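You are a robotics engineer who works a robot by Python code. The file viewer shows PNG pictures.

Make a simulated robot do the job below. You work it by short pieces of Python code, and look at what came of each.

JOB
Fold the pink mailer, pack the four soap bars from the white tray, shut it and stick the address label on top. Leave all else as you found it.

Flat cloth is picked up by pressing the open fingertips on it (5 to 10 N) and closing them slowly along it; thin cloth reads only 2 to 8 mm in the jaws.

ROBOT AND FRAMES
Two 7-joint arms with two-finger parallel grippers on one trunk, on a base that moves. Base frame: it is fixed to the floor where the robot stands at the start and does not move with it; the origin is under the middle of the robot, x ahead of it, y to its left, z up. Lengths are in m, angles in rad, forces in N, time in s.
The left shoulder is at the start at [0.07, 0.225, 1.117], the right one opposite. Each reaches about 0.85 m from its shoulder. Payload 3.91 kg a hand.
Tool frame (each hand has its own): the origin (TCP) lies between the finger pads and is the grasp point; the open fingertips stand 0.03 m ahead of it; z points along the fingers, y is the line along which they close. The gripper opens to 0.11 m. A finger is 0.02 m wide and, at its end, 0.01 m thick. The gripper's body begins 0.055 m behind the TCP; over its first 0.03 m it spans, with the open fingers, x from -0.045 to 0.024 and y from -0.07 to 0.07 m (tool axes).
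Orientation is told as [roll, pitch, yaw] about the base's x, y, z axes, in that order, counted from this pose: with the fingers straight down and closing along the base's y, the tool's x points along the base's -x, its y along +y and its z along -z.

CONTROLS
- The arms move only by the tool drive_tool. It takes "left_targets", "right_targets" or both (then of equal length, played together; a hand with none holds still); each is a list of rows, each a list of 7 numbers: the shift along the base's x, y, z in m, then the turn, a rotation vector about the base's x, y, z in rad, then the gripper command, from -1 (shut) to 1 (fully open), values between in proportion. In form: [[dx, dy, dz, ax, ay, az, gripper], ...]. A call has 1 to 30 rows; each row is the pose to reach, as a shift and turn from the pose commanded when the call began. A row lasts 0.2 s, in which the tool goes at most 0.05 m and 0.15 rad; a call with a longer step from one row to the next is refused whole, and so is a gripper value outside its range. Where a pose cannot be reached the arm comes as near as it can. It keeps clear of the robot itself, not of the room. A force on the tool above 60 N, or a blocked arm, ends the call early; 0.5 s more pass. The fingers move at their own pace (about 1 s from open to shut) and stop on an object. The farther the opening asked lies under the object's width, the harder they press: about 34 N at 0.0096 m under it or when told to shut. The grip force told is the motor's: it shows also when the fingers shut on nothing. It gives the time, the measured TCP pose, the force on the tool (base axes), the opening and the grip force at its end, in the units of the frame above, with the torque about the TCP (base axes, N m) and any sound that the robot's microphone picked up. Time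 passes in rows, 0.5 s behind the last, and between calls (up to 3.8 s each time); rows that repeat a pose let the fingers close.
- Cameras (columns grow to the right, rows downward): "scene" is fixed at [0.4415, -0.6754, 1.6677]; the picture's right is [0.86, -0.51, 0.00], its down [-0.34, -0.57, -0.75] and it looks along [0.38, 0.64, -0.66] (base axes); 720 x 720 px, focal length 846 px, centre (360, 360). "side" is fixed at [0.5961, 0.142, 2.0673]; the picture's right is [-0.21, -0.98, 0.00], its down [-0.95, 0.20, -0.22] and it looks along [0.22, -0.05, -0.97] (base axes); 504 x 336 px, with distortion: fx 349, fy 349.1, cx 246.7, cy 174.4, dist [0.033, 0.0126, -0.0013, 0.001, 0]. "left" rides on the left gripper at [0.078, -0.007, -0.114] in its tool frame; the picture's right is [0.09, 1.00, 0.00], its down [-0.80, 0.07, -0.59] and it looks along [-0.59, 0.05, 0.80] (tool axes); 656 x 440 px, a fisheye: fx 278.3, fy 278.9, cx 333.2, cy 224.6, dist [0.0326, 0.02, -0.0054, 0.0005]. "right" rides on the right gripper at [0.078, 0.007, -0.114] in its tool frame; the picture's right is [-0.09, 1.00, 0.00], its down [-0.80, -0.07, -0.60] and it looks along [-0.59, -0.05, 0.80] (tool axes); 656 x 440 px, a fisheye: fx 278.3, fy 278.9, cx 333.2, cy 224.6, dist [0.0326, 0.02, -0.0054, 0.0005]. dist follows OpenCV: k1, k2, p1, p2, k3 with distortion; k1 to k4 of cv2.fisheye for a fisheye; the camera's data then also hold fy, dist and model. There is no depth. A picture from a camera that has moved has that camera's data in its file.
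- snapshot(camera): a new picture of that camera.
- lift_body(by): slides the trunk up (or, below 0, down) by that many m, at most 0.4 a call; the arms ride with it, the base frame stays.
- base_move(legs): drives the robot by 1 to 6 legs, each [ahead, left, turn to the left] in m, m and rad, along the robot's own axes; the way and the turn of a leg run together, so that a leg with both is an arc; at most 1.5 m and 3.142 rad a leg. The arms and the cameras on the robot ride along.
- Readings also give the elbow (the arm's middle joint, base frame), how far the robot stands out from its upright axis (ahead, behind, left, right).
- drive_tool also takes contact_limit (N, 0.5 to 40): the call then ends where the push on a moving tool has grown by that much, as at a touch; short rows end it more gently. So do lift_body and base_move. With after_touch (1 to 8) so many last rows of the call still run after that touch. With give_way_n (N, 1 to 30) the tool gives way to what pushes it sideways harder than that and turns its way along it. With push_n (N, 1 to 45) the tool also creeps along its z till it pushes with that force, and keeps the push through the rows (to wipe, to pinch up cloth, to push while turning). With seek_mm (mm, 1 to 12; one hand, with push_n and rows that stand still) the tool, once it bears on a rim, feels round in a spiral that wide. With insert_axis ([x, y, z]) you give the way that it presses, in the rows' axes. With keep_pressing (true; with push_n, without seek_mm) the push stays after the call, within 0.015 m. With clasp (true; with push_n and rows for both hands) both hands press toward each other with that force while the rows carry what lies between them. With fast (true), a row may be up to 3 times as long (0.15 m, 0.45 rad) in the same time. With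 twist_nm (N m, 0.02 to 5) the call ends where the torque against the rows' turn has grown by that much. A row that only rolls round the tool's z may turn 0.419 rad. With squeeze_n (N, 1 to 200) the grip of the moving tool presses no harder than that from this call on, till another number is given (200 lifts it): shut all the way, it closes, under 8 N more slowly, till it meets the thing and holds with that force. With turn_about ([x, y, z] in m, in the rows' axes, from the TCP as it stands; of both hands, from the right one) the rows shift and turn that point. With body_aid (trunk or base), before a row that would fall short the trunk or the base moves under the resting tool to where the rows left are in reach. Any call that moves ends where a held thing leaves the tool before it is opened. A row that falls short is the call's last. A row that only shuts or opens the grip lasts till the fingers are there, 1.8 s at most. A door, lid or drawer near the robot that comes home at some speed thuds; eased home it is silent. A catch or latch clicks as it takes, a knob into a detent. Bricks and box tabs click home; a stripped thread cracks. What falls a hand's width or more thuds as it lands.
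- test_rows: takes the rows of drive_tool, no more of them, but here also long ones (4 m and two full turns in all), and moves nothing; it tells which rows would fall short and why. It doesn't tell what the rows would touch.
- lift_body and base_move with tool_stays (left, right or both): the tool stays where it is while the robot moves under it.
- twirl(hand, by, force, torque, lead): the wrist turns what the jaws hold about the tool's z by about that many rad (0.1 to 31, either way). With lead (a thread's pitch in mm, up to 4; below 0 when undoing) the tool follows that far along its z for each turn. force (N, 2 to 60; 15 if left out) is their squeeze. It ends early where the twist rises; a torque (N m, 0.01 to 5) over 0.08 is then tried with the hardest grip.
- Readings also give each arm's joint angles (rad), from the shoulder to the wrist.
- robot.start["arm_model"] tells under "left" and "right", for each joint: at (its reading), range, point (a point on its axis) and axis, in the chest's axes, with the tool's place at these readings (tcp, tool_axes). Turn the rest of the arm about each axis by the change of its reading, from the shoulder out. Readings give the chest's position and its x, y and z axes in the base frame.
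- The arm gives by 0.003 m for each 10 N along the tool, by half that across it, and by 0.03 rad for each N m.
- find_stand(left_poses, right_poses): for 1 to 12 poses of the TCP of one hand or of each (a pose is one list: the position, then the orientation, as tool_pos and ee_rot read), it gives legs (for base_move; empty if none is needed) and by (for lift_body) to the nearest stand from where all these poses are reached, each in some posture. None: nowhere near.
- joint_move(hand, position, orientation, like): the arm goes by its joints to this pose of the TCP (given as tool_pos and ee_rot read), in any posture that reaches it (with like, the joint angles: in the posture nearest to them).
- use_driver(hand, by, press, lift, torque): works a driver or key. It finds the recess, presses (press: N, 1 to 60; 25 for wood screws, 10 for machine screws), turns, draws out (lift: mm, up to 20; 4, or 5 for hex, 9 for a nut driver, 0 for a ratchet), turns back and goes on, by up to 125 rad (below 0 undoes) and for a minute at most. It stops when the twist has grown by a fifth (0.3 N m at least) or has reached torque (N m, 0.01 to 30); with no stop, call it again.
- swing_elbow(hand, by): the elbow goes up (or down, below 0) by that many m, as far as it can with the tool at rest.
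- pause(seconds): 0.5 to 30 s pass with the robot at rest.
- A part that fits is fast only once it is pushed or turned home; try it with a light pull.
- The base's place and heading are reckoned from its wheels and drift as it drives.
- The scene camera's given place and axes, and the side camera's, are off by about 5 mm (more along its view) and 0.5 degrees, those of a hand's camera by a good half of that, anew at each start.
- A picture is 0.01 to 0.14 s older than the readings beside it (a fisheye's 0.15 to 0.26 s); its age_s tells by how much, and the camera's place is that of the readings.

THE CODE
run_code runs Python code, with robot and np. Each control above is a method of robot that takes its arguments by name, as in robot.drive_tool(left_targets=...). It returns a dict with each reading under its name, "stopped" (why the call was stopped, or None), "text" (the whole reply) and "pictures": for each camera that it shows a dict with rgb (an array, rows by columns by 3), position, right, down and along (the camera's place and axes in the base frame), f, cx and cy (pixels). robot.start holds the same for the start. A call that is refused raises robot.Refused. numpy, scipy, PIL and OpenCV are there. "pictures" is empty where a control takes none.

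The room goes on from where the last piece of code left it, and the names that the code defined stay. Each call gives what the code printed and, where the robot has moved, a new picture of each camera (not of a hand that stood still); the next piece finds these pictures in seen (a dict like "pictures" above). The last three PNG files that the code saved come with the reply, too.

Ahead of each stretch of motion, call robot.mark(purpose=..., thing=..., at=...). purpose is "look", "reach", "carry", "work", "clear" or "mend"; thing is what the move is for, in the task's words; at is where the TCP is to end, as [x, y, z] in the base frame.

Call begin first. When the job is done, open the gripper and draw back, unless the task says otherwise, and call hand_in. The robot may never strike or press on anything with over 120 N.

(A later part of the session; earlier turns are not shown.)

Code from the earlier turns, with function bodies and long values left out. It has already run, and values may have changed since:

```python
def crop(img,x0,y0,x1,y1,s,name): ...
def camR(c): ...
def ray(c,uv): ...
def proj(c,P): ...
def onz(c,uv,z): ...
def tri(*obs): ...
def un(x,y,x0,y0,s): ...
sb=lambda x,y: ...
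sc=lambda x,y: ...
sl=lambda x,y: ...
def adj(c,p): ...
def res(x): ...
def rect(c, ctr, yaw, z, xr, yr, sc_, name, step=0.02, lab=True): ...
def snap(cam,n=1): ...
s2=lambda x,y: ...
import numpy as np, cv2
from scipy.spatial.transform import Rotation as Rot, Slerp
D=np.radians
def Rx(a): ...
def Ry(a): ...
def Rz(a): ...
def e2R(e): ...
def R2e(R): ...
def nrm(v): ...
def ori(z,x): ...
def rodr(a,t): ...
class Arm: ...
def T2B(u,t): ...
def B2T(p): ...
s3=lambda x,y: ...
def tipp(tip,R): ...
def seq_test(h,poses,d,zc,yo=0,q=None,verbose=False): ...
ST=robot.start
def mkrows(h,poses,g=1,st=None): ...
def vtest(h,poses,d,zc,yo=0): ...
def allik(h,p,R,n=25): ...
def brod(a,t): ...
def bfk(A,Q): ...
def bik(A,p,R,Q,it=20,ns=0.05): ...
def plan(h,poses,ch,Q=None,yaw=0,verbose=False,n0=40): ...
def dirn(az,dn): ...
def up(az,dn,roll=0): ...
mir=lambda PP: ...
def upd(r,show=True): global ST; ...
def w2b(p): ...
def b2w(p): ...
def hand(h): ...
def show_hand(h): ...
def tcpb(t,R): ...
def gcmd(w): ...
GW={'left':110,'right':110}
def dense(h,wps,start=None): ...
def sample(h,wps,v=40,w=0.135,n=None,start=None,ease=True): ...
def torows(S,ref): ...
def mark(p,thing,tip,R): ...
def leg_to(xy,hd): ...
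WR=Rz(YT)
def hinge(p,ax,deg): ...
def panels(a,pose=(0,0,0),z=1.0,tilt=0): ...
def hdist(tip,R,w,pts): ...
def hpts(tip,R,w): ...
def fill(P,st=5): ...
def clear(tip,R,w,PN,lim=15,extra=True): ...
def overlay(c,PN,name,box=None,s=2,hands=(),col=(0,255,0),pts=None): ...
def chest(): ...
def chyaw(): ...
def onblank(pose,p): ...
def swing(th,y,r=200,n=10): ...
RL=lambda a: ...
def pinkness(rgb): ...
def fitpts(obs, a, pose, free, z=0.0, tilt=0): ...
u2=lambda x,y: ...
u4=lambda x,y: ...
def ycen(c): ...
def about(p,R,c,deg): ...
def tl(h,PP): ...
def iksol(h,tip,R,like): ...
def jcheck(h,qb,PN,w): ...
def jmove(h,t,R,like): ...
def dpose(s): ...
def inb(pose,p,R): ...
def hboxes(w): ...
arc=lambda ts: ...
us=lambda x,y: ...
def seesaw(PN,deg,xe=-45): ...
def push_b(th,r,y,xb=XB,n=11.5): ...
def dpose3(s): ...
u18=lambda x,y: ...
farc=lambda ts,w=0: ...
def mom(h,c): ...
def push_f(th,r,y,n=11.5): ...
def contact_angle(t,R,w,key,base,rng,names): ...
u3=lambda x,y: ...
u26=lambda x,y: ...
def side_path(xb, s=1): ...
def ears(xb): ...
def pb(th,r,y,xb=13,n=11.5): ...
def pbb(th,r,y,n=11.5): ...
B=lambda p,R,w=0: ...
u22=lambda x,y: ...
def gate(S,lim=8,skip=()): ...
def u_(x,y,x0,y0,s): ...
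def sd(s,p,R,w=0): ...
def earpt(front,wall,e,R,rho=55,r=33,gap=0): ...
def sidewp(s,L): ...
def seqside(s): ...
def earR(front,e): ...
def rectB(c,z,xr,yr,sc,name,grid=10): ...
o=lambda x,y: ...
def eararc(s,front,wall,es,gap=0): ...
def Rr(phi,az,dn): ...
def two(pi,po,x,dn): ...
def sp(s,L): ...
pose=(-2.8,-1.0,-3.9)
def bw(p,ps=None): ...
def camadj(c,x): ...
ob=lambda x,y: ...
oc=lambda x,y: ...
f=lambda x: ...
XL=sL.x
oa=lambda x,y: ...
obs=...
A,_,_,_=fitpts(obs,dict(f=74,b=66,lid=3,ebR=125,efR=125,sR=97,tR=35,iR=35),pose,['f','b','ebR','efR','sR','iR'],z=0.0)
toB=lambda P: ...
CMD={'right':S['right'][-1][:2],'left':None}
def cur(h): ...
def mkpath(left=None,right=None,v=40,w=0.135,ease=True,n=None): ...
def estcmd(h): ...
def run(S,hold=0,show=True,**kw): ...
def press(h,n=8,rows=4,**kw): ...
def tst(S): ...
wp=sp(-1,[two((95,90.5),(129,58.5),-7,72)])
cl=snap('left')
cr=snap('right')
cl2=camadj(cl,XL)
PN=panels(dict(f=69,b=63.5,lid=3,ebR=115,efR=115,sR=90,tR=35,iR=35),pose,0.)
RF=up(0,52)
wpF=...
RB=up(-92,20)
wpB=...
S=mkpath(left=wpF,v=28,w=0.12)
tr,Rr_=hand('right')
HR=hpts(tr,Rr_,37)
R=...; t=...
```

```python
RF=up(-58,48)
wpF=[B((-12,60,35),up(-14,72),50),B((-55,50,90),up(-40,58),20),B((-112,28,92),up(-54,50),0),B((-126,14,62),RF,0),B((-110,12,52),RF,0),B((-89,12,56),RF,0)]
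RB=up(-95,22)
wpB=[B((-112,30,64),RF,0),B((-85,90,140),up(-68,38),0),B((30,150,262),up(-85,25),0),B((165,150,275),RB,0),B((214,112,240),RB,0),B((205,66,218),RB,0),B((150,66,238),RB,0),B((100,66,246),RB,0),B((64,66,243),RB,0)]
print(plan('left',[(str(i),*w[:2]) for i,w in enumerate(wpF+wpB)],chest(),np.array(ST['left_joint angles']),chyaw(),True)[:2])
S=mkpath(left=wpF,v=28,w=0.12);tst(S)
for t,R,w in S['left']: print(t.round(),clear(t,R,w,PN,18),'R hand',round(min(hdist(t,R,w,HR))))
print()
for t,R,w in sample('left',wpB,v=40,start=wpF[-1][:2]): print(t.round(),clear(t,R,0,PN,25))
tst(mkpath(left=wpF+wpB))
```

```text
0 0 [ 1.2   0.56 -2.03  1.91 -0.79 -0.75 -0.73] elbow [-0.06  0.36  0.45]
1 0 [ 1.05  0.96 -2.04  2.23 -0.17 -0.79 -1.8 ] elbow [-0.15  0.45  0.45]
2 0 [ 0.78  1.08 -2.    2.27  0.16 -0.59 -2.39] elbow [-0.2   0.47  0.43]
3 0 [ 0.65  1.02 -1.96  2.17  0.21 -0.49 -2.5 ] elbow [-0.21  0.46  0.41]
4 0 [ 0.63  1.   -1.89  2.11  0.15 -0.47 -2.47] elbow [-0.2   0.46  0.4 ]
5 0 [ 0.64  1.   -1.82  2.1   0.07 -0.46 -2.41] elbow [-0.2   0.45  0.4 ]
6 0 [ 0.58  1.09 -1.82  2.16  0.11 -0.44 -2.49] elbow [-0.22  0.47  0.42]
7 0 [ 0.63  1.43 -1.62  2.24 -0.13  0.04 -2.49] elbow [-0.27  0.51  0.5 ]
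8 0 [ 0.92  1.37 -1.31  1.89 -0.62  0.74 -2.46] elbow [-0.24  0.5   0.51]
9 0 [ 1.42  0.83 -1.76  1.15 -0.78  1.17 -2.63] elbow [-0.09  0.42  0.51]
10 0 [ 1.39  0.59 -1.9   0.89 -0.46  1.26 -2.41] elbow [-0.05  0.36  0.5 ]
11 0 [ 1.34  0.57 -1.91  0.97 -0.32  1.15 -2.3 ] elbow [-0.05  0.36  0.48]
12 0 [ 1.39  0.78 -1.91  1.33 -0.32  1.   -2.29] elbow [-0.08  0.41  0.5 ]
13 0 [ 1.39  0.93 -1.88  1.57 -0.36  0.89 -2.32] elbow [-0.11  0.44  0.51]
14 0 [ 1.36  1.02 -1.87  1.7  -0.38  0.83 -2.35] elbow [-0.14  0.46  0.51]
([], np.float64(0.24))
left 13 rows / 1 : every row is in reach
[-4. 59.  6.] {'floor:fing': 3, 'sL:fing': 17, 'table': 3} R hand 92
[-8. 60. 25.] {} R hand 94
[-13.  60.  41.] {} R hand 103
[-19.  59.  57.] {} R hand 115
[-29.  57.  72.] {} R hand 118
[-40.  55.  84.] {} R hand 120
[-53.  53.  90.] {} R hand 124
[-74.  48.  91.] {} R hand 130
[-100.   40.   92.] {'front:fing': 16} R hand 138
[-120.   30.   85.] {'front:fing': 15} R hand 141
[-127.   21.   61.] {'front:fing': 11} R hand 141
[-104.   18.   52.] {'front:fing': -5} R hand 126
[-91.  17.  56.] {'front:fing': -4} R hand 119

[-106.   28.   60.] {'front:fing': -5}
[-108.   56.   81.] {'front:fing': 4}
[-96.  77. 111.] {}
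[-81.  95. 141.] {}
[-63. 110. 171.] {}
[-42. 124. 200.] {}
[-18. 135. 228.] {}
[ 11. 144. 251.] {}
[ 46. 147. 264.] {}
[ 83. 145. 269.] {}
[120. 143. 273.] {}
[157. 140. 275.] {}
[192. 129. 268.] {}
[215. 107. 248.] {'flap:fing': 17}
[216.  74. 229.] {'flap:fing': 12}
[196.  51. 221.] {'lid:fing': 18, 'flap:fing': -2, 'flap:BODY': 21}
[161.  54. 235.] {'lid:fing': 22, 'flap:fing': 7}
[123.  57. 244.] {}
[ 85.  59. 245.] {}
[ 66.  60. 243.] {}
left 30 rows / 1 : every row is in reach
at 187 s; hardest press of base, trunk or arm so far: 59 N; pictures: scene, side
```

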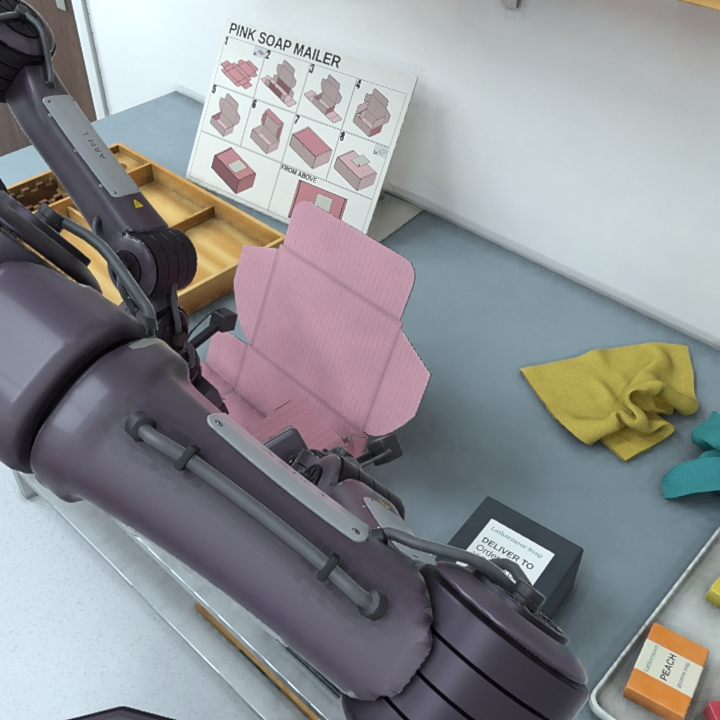

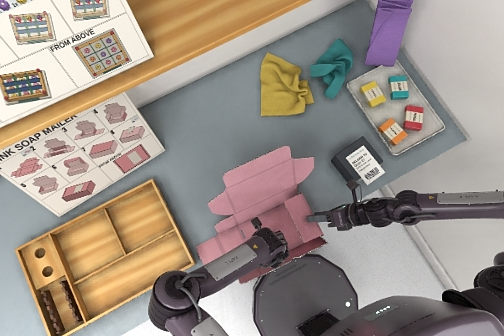

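```python
wpF=[B((-12,60,35),up(-14,72),50),B((-55,46,90),up(-40,58),20),B((-112,14,94),up(-54,50),0),B((-128,-8,64),RF,0),B((-115,-14,52),RF,0)]
S=mkpath(left=wpF,v=28,w=0.12)
S2=sample('left',[B((-90,-14,56),RF,0)],v=7,start=wpF[-1][:2],ease=False)
S['left']+=[(t,R,0) for t,R,w in S2]
mark('mend','pink mailer front wall',*S['left'][-1][:2])
r=run(S,hold=12)
cl=snap('left');cr=snap('right');cl2=camadj(cl,XL);cd=snap('side')
PN=panels(dict(f=90,b=63,lid=3,ebR=115,efR=92,sR=90,tR=35,iR=35),pose,0.)
overlay(cl2,PN,'a.png',None,2);overlay(cd,PN,'b.png',(180,130,380,310),6)
```

```text
t 193.3 stopped: None
   left_mean force : [-2.32, 0.99, 0.71]
   right_mean force : [0.48, -2.81, 6.77]
   left joints allow a turn about the tool's z of : [0.873, -6.283]
   hardest press of base, trunk or arm so far : 59 N
   stops so far : 1, the hardest at 98 N
   left tip [-96.1  -6.2  53.2] z [ 0.31 -0.58 -0.75] x [ 0.35 -0.66  0.66] F [-1.9  1.   0.7] T [ 0.04 -0.01  0.01] w 0.0 gf 26.4 q [ 0.87  0.85 -2.11  2.08  0.19 -0.54 -2.31]
   right tip [ -14.7 -111.7   76.1] z [ 0.36  0.63 -0.69] x [ 0.93 -0.27  0.23] F [-0.7 -2.7  6.7] T [ 0.25 -0.   -0.01] w 0.0371 gf 1.5 q [ 0.54  1.17 -1.49  2.02 -0.13 -0.17 -1.13]
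at 193 s; hardest press of base, trunk or arm so far: 59 N; pictures: scene, left, side, a.png, b.png
```

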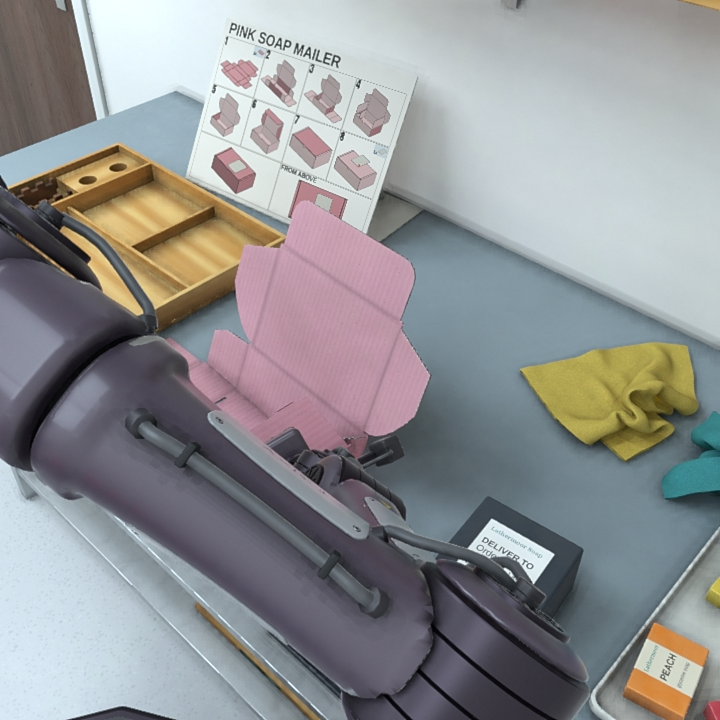

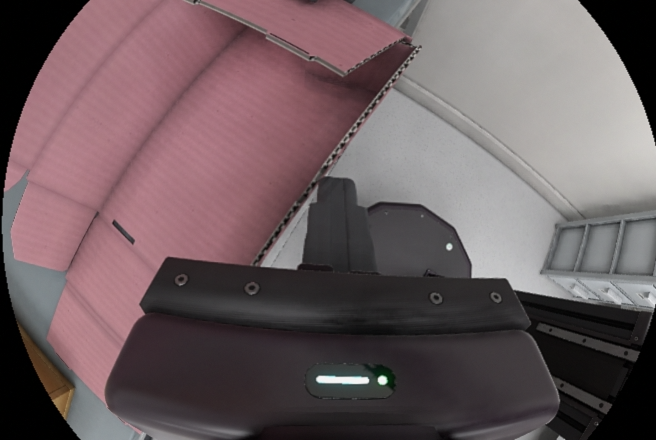

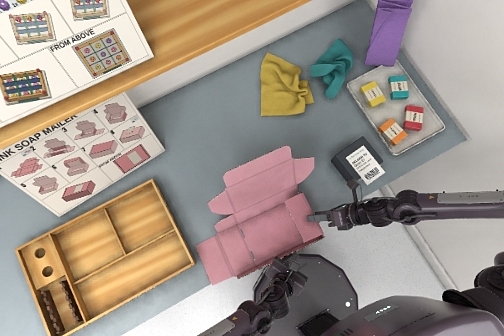

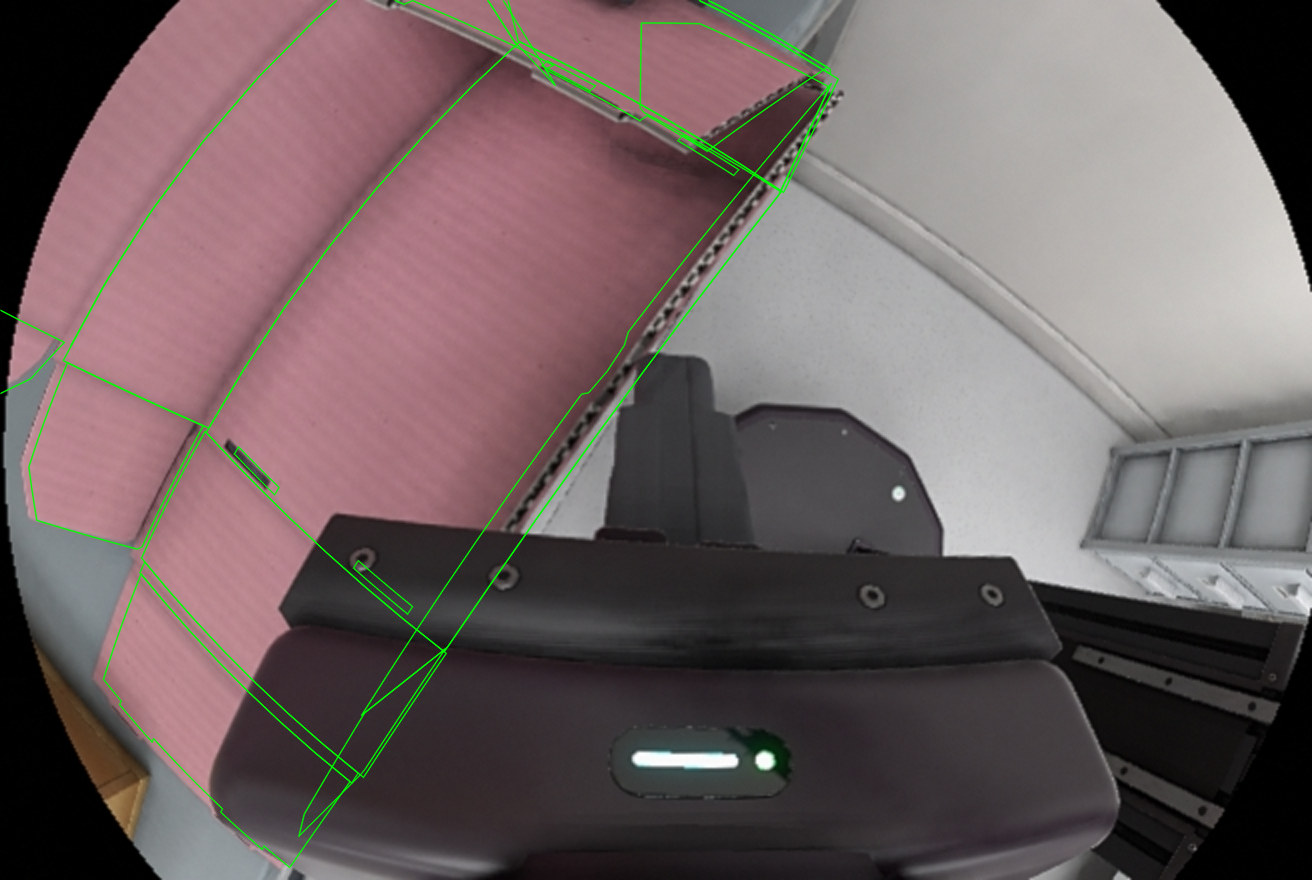

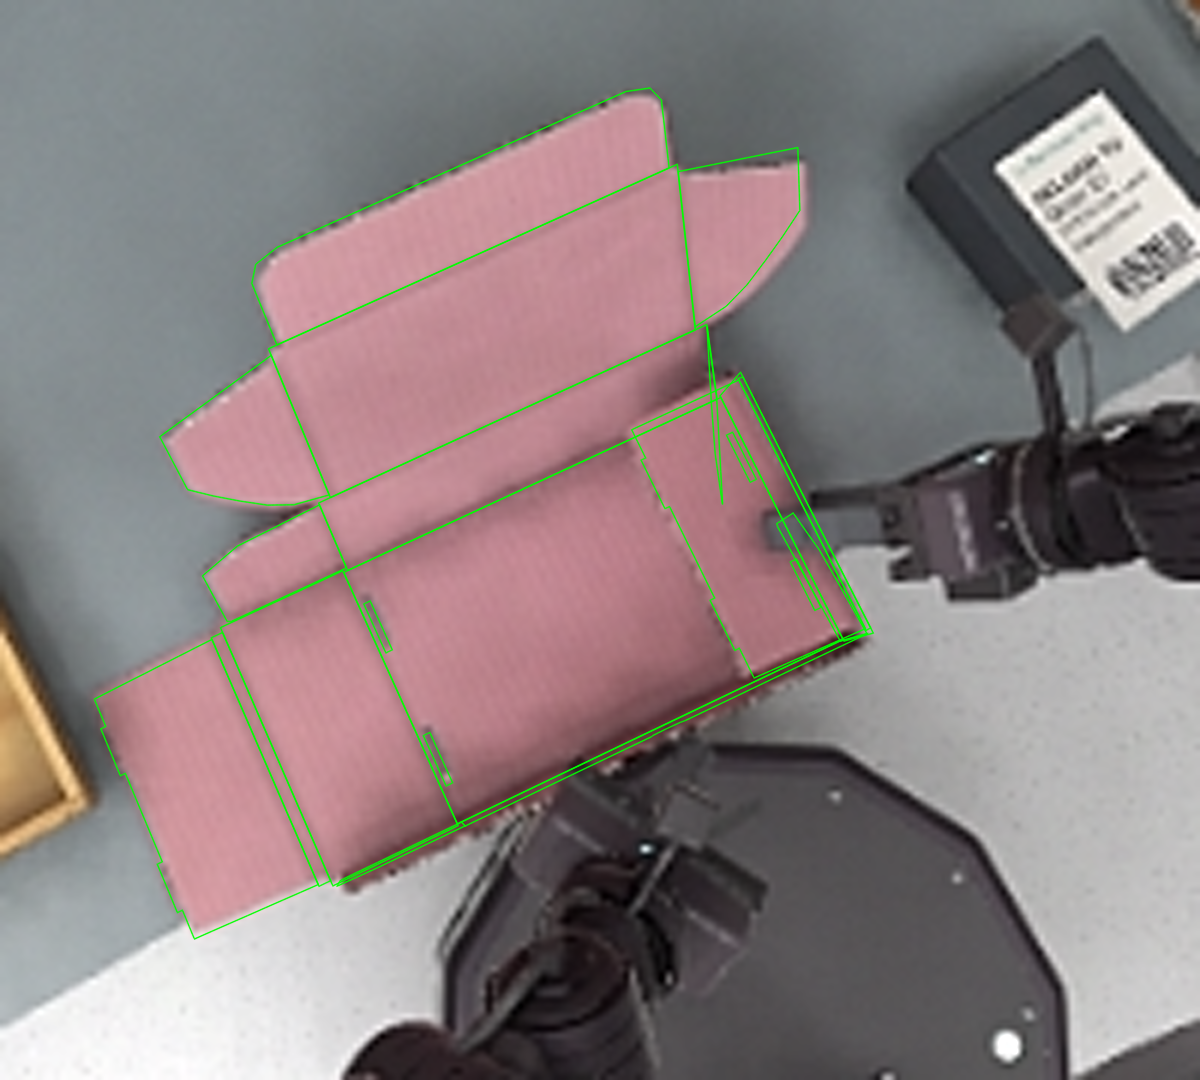

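```python
S=mkpath(left=[B((-84.5,-14,56),RF,0)],v=3)
mark('mend','pink mailer front wall',*S['left'][-1][:2])
r=run(S,hold=22)
print(mom('left',onblank(pose,[-76,0,1])))
wpB=[B((-108,-4,60),RF,0),B((-108,30,100),up(-62,44),0),B((-70,90,165),up(-70,36),0),B((30,150,262),up(-85,25),0),B((165,150,278),RB,0),B((218,112,244),RB,0),B((212,66,220),RB,0)]
S=mkpath(left=wpB,v=40,w=0.12)
PN=panels(dict(f=80,b=63,lid=2,ebR=115,efR=92,sR=90,tR=35,iR=35),pose,0.)
print([(i,c) for i,(t,R,w) in enumerate(S['left']) for c in [clear(t,R,w,PN,12)] if c])
mark('mend','pink mailer back wall',*wpB[-1][:2])
r=run(S)
cl=snap('left');cl2=camadj(cl,XL);cd=snap('side');cs=snap('scene')
overlay(cs,PN,'a.png',(150,130,460,520),3.3);overlay(cd,PN,'b.png',(180,110,380,310),5.5)
```

```text
t 198.2 stopped: None
   left_mean force : [-3.46, 1.89, 0.23]
   right_mean force : [2.06, -3.4, 7.04]
   left joints allow a turn about the tool's z of : [0.873, -6.283]
   hardest press of base, trunk or arm so far : 59 N
   stops so far : 1, the hardest at 98 N
   left tip [-91.9  -7.9  54.3] z [ 0.31 -0.58 -0.75] x [ 0.35 -0.66  0.66] F [-2.4  2.8  0.5] T [0.03 0.01 0.03] w 0.0 gf 26.4 q [ 0.87  0.85 -2.1   2.07  0.17 -0.53 -2.29]
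   right tip [ -15.  -112.2   75.9] z [ 0.36  0.63 -0.69] x [ 0.93 -0.28  0.24] F [ 1.1 -4.1  6.4] T [ 0.19 -0.04 -0.09] w 0.0371 gf 1.0 q [ 0.53  1.17 -1.49  2.02 -0.12 -0.16 -1.14]
[-0.17 -0.16 -0.02]
[(0, {'front:fing': 3}), (15, {'flap:fing': 10}), (16, {'flap:fing': 7})]
t 202.8 stopped: None
   left joints allow a turn about the tool's z of : [2.094, -6.283]
   hardest press of base, trunk or arm so far : 59 N
   stops so far : 1, the hardest at 98 N
   left tip [212.8  53.6 217.3] z [-0.14 -0.91 -0.38] x [-0.06 -0.38  0.92] F [ 0.2  0.3 -0.4] T [0.   0.04 0.  ] w 0.0 gf 27.1 q [ 1.35  0.56 -1.88  0.96 -0.4   1.14 -2.36]
   right tip [ -14.9 -111.4   75.2] z [ 0.36  0.63 -0.69] x [ 0.93 -0.28  0.23] F [ 1.  -2.5  4.4] T [ 0.16 -0.    0.  ] w 0.0371 gf 0.9 q [ 0.53  1.18 -1.49  2.03 -0.12 -0.17 -1.13]
at 203 s; hardest press of base, trunk or arm so far: 59 N; pictures: scene, left, side, a.png, b.png
```

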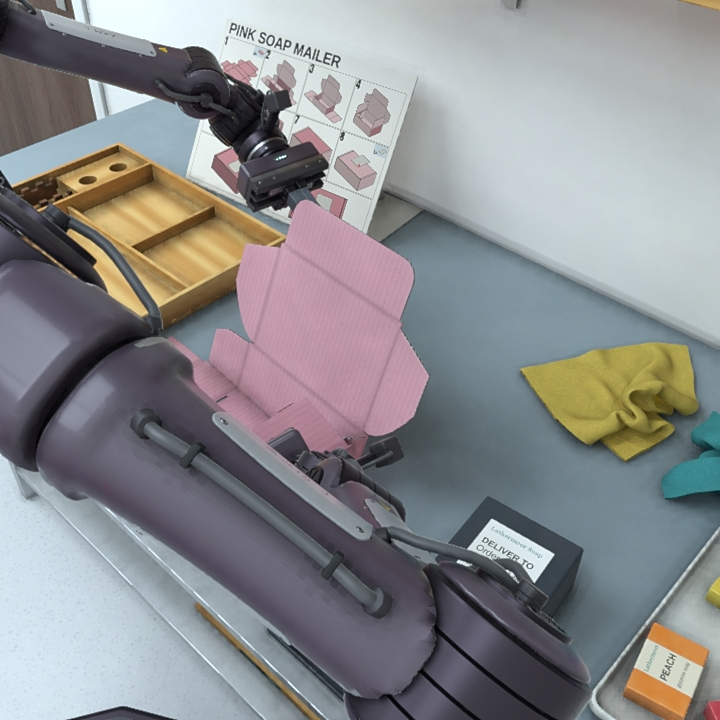

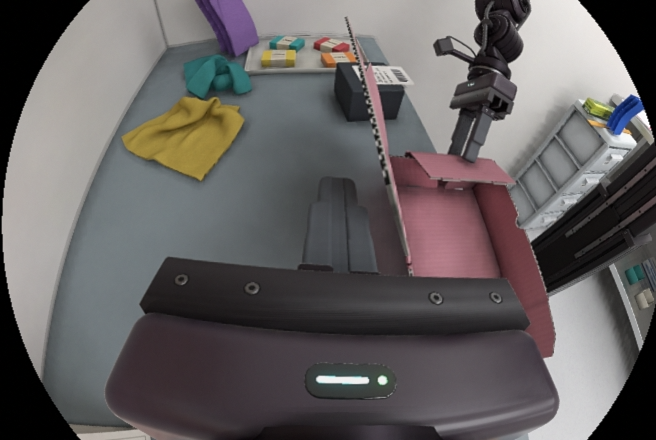

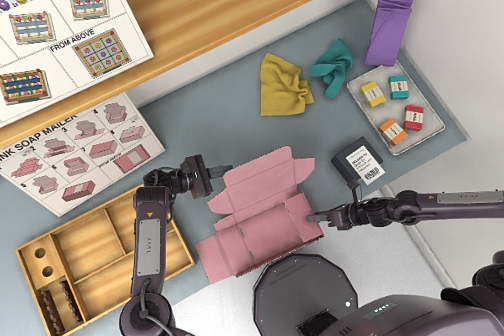

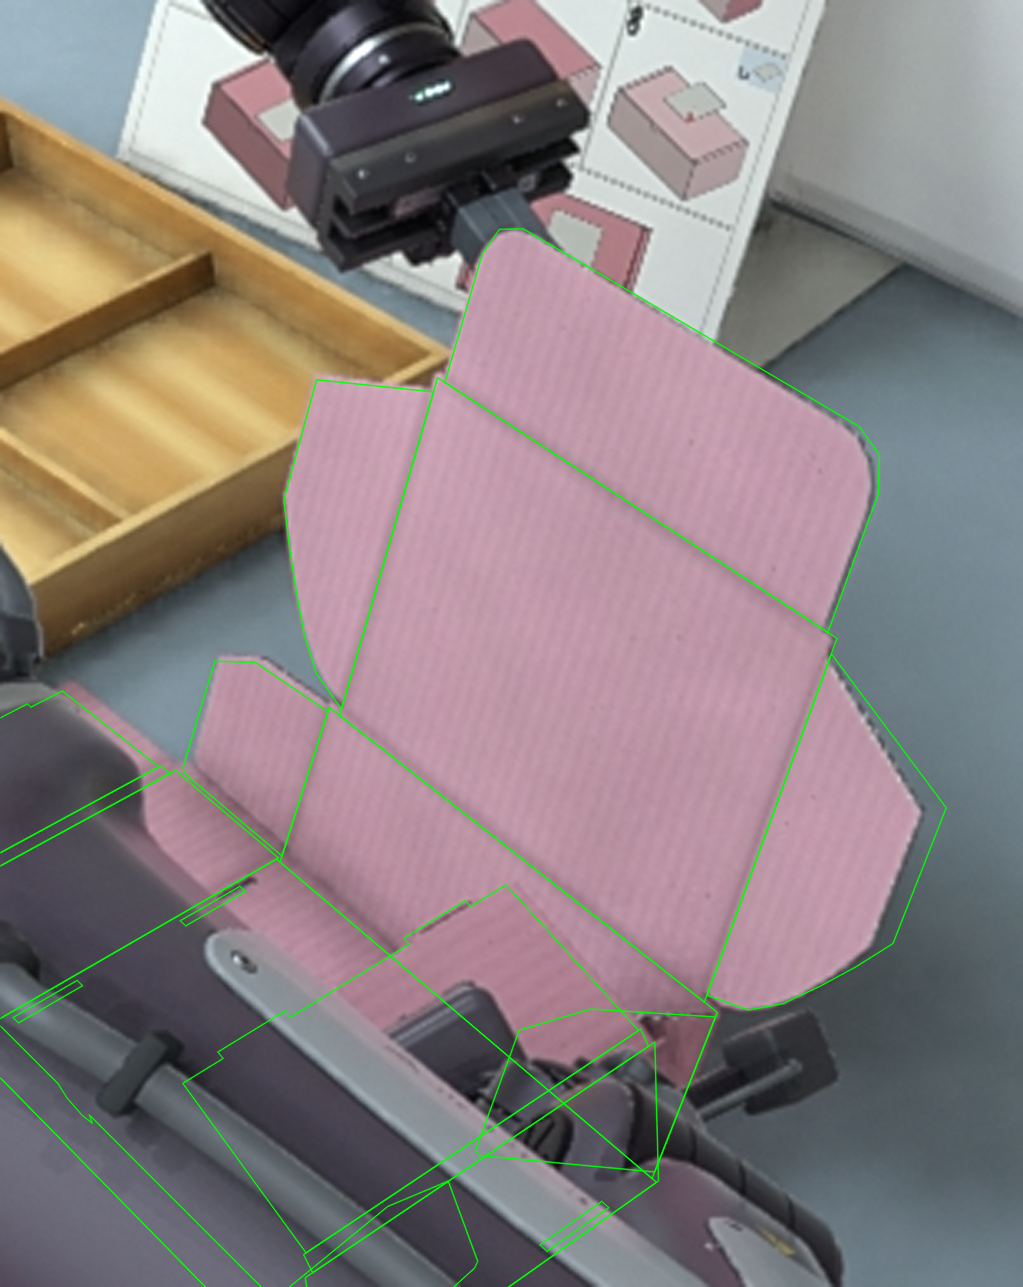

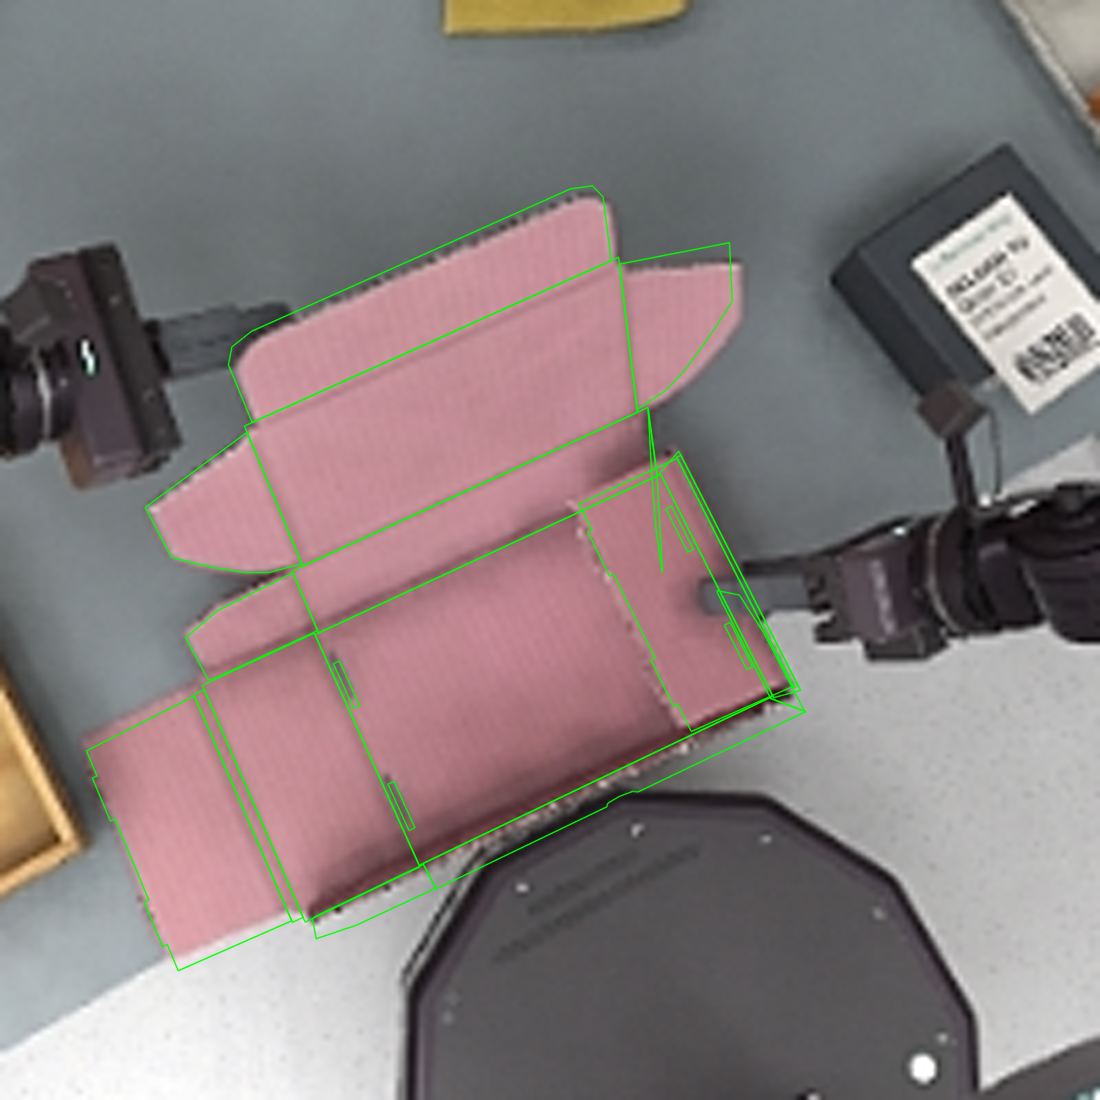

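```python
pose=(-1.5,0.0,-4.7)
wp=[B((190,66,214),RB,0),B((150,66,228),RB,0),B((105,66,236),RB,0),B((62,66,235),RB,0)]
S=mkpath(left=wp,v=14,w=0.12)
mark('mend','pink mailer back wall',*wp[-1][:2])
r=run(S,hold=3)
cl=snap('left');cl2=camadj(cl,XL);cd=snap('side');cs=snap('scene');cr=snap('right')
PN=panels(dict(f=87,b=87,lid=11,ebR=92,efR=92,sR=90,tR=35,iR=35),pose,0.)
overlay(cs,PN,'a.png',(130,130,440,520),3.3);overlay(cl2,PN,'b.png',(150,0,560,280),3);overlay(cr,PN,'c.png',(150,0,520,280),3.3)
```

```text
t 206.7 stopped: None
   left_mean force : [0.26, 0.29, 0.56]
   right_mean force : [-1.32, -0.09, 3.57]
   left joints allow a turn about the tool's z of : [0.873, -5.934]
   hardest press of base, trunk or arm so far : 59 N
   stops so far : 1, the hardest at 98 N
   left tip [ 63.9  63.3 233.5] z [-0.16 -0.91 -0.38] x [-0.06 -0.38  0.92] F [-0.1  0.7 -1. ] T [-0.03 -0.03  0.01] w 0.0 gf 26.9 q [ 1.35  1.02 -1.86  1.69 -0.41  0.83 -2.39]
   right tip [ -16.6 -109.4   74.7] z [ 0.35  0.63 -0.69] x [ 0.93 -0.27  0.23] F [-2.1 -0.3  4. ] T [ 0.15 -0.01  0.06] w 0.0371 gf 1.3 q [ 0.53  1.18 -1.49  2.03 -0.13 -0.17 -1.13]
at 207 s; hardest press of base, trunk or arm so far: 59 N; pictures: scene, left, side, a.png, b.png, c.png
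```

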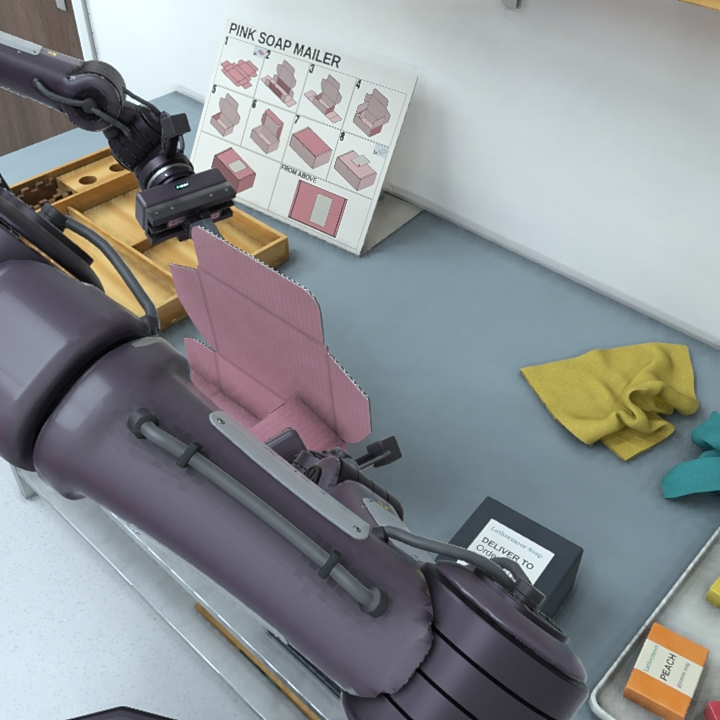

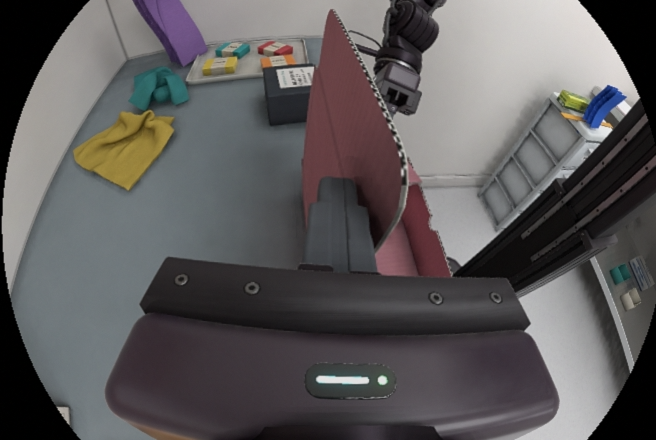

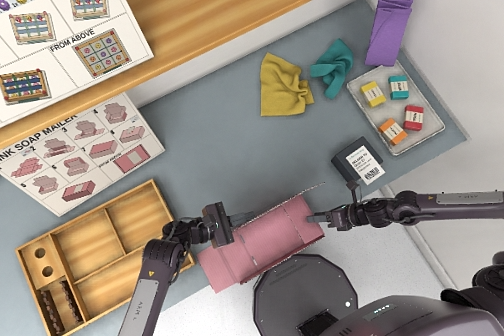

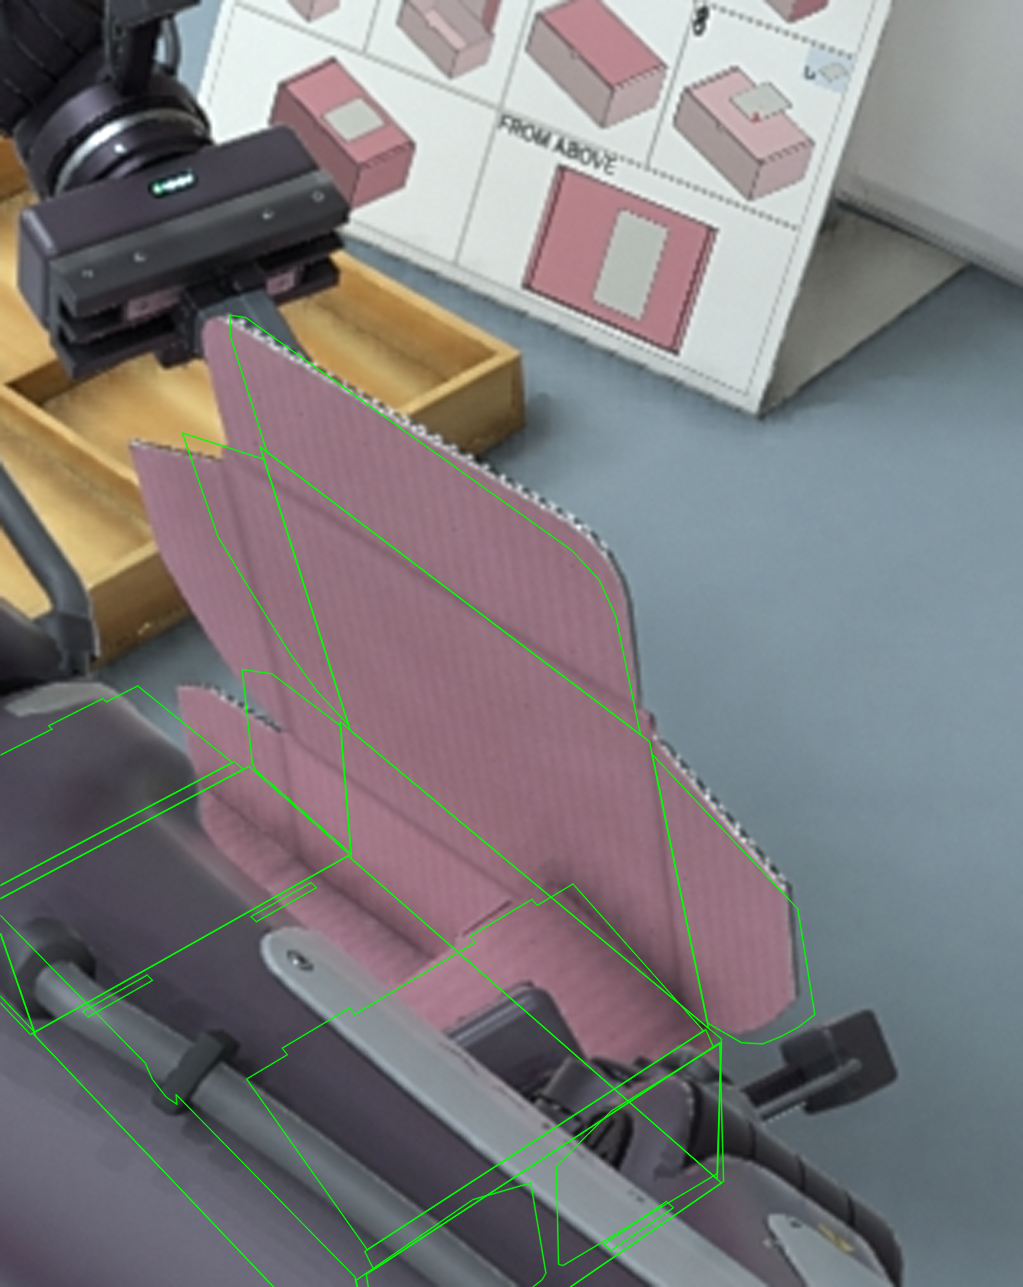

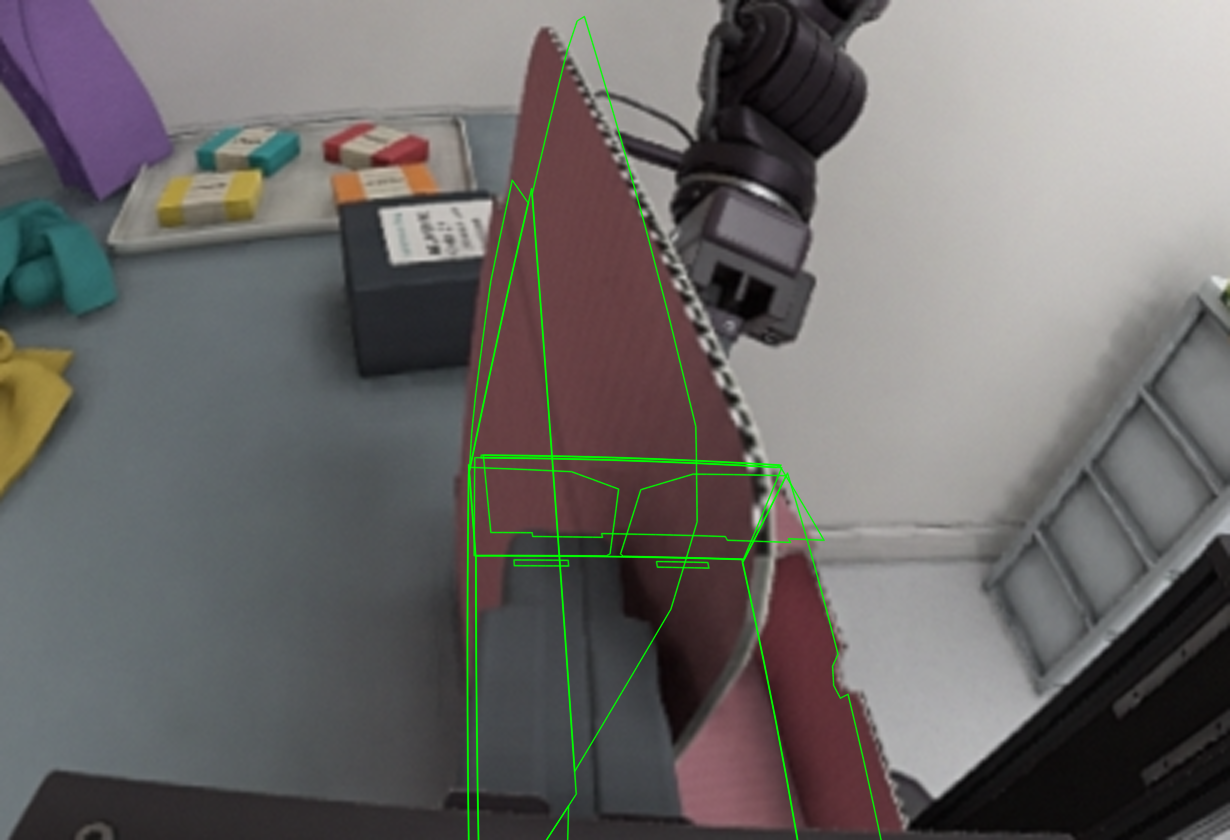

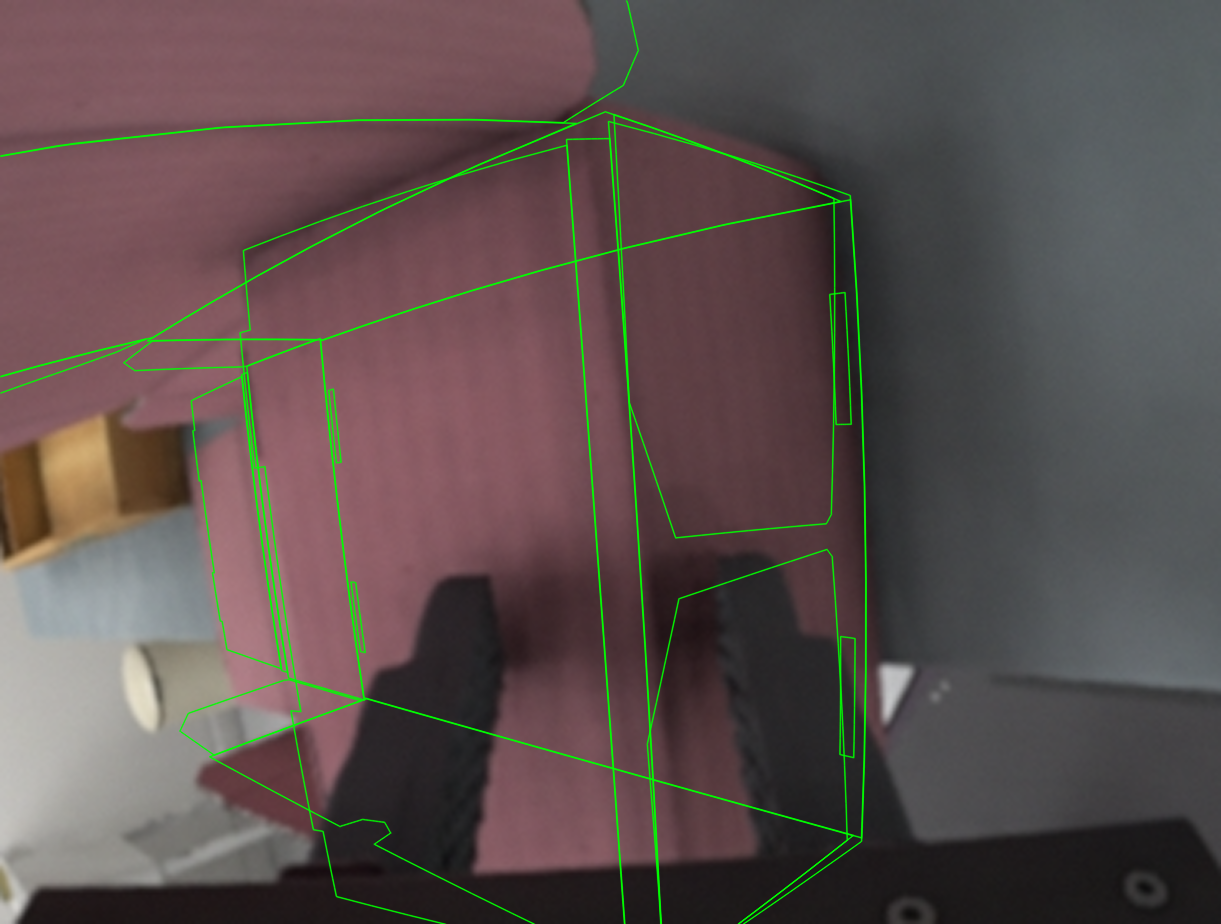

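```python
cd=snap('side',3)
pz=(-11,-2,1.3)
PN=panels(dict(f=87,b=89,lid=5,ebR=92,efR=92,sR=91,tR=34,iR=34),pz,0.)
overlay(cd,PN,'a.png',(180,150,360,310),7);overlay(cs,PN,'b.png',(130,200,440,520),3.5);overlay(cr,PN,'c.png',(150,0,520,280),3.3)
```

```text
at 207 s; hardest press of base, trunk or arm so far: 59 N; pictures: a.png, b.png, c.png
```

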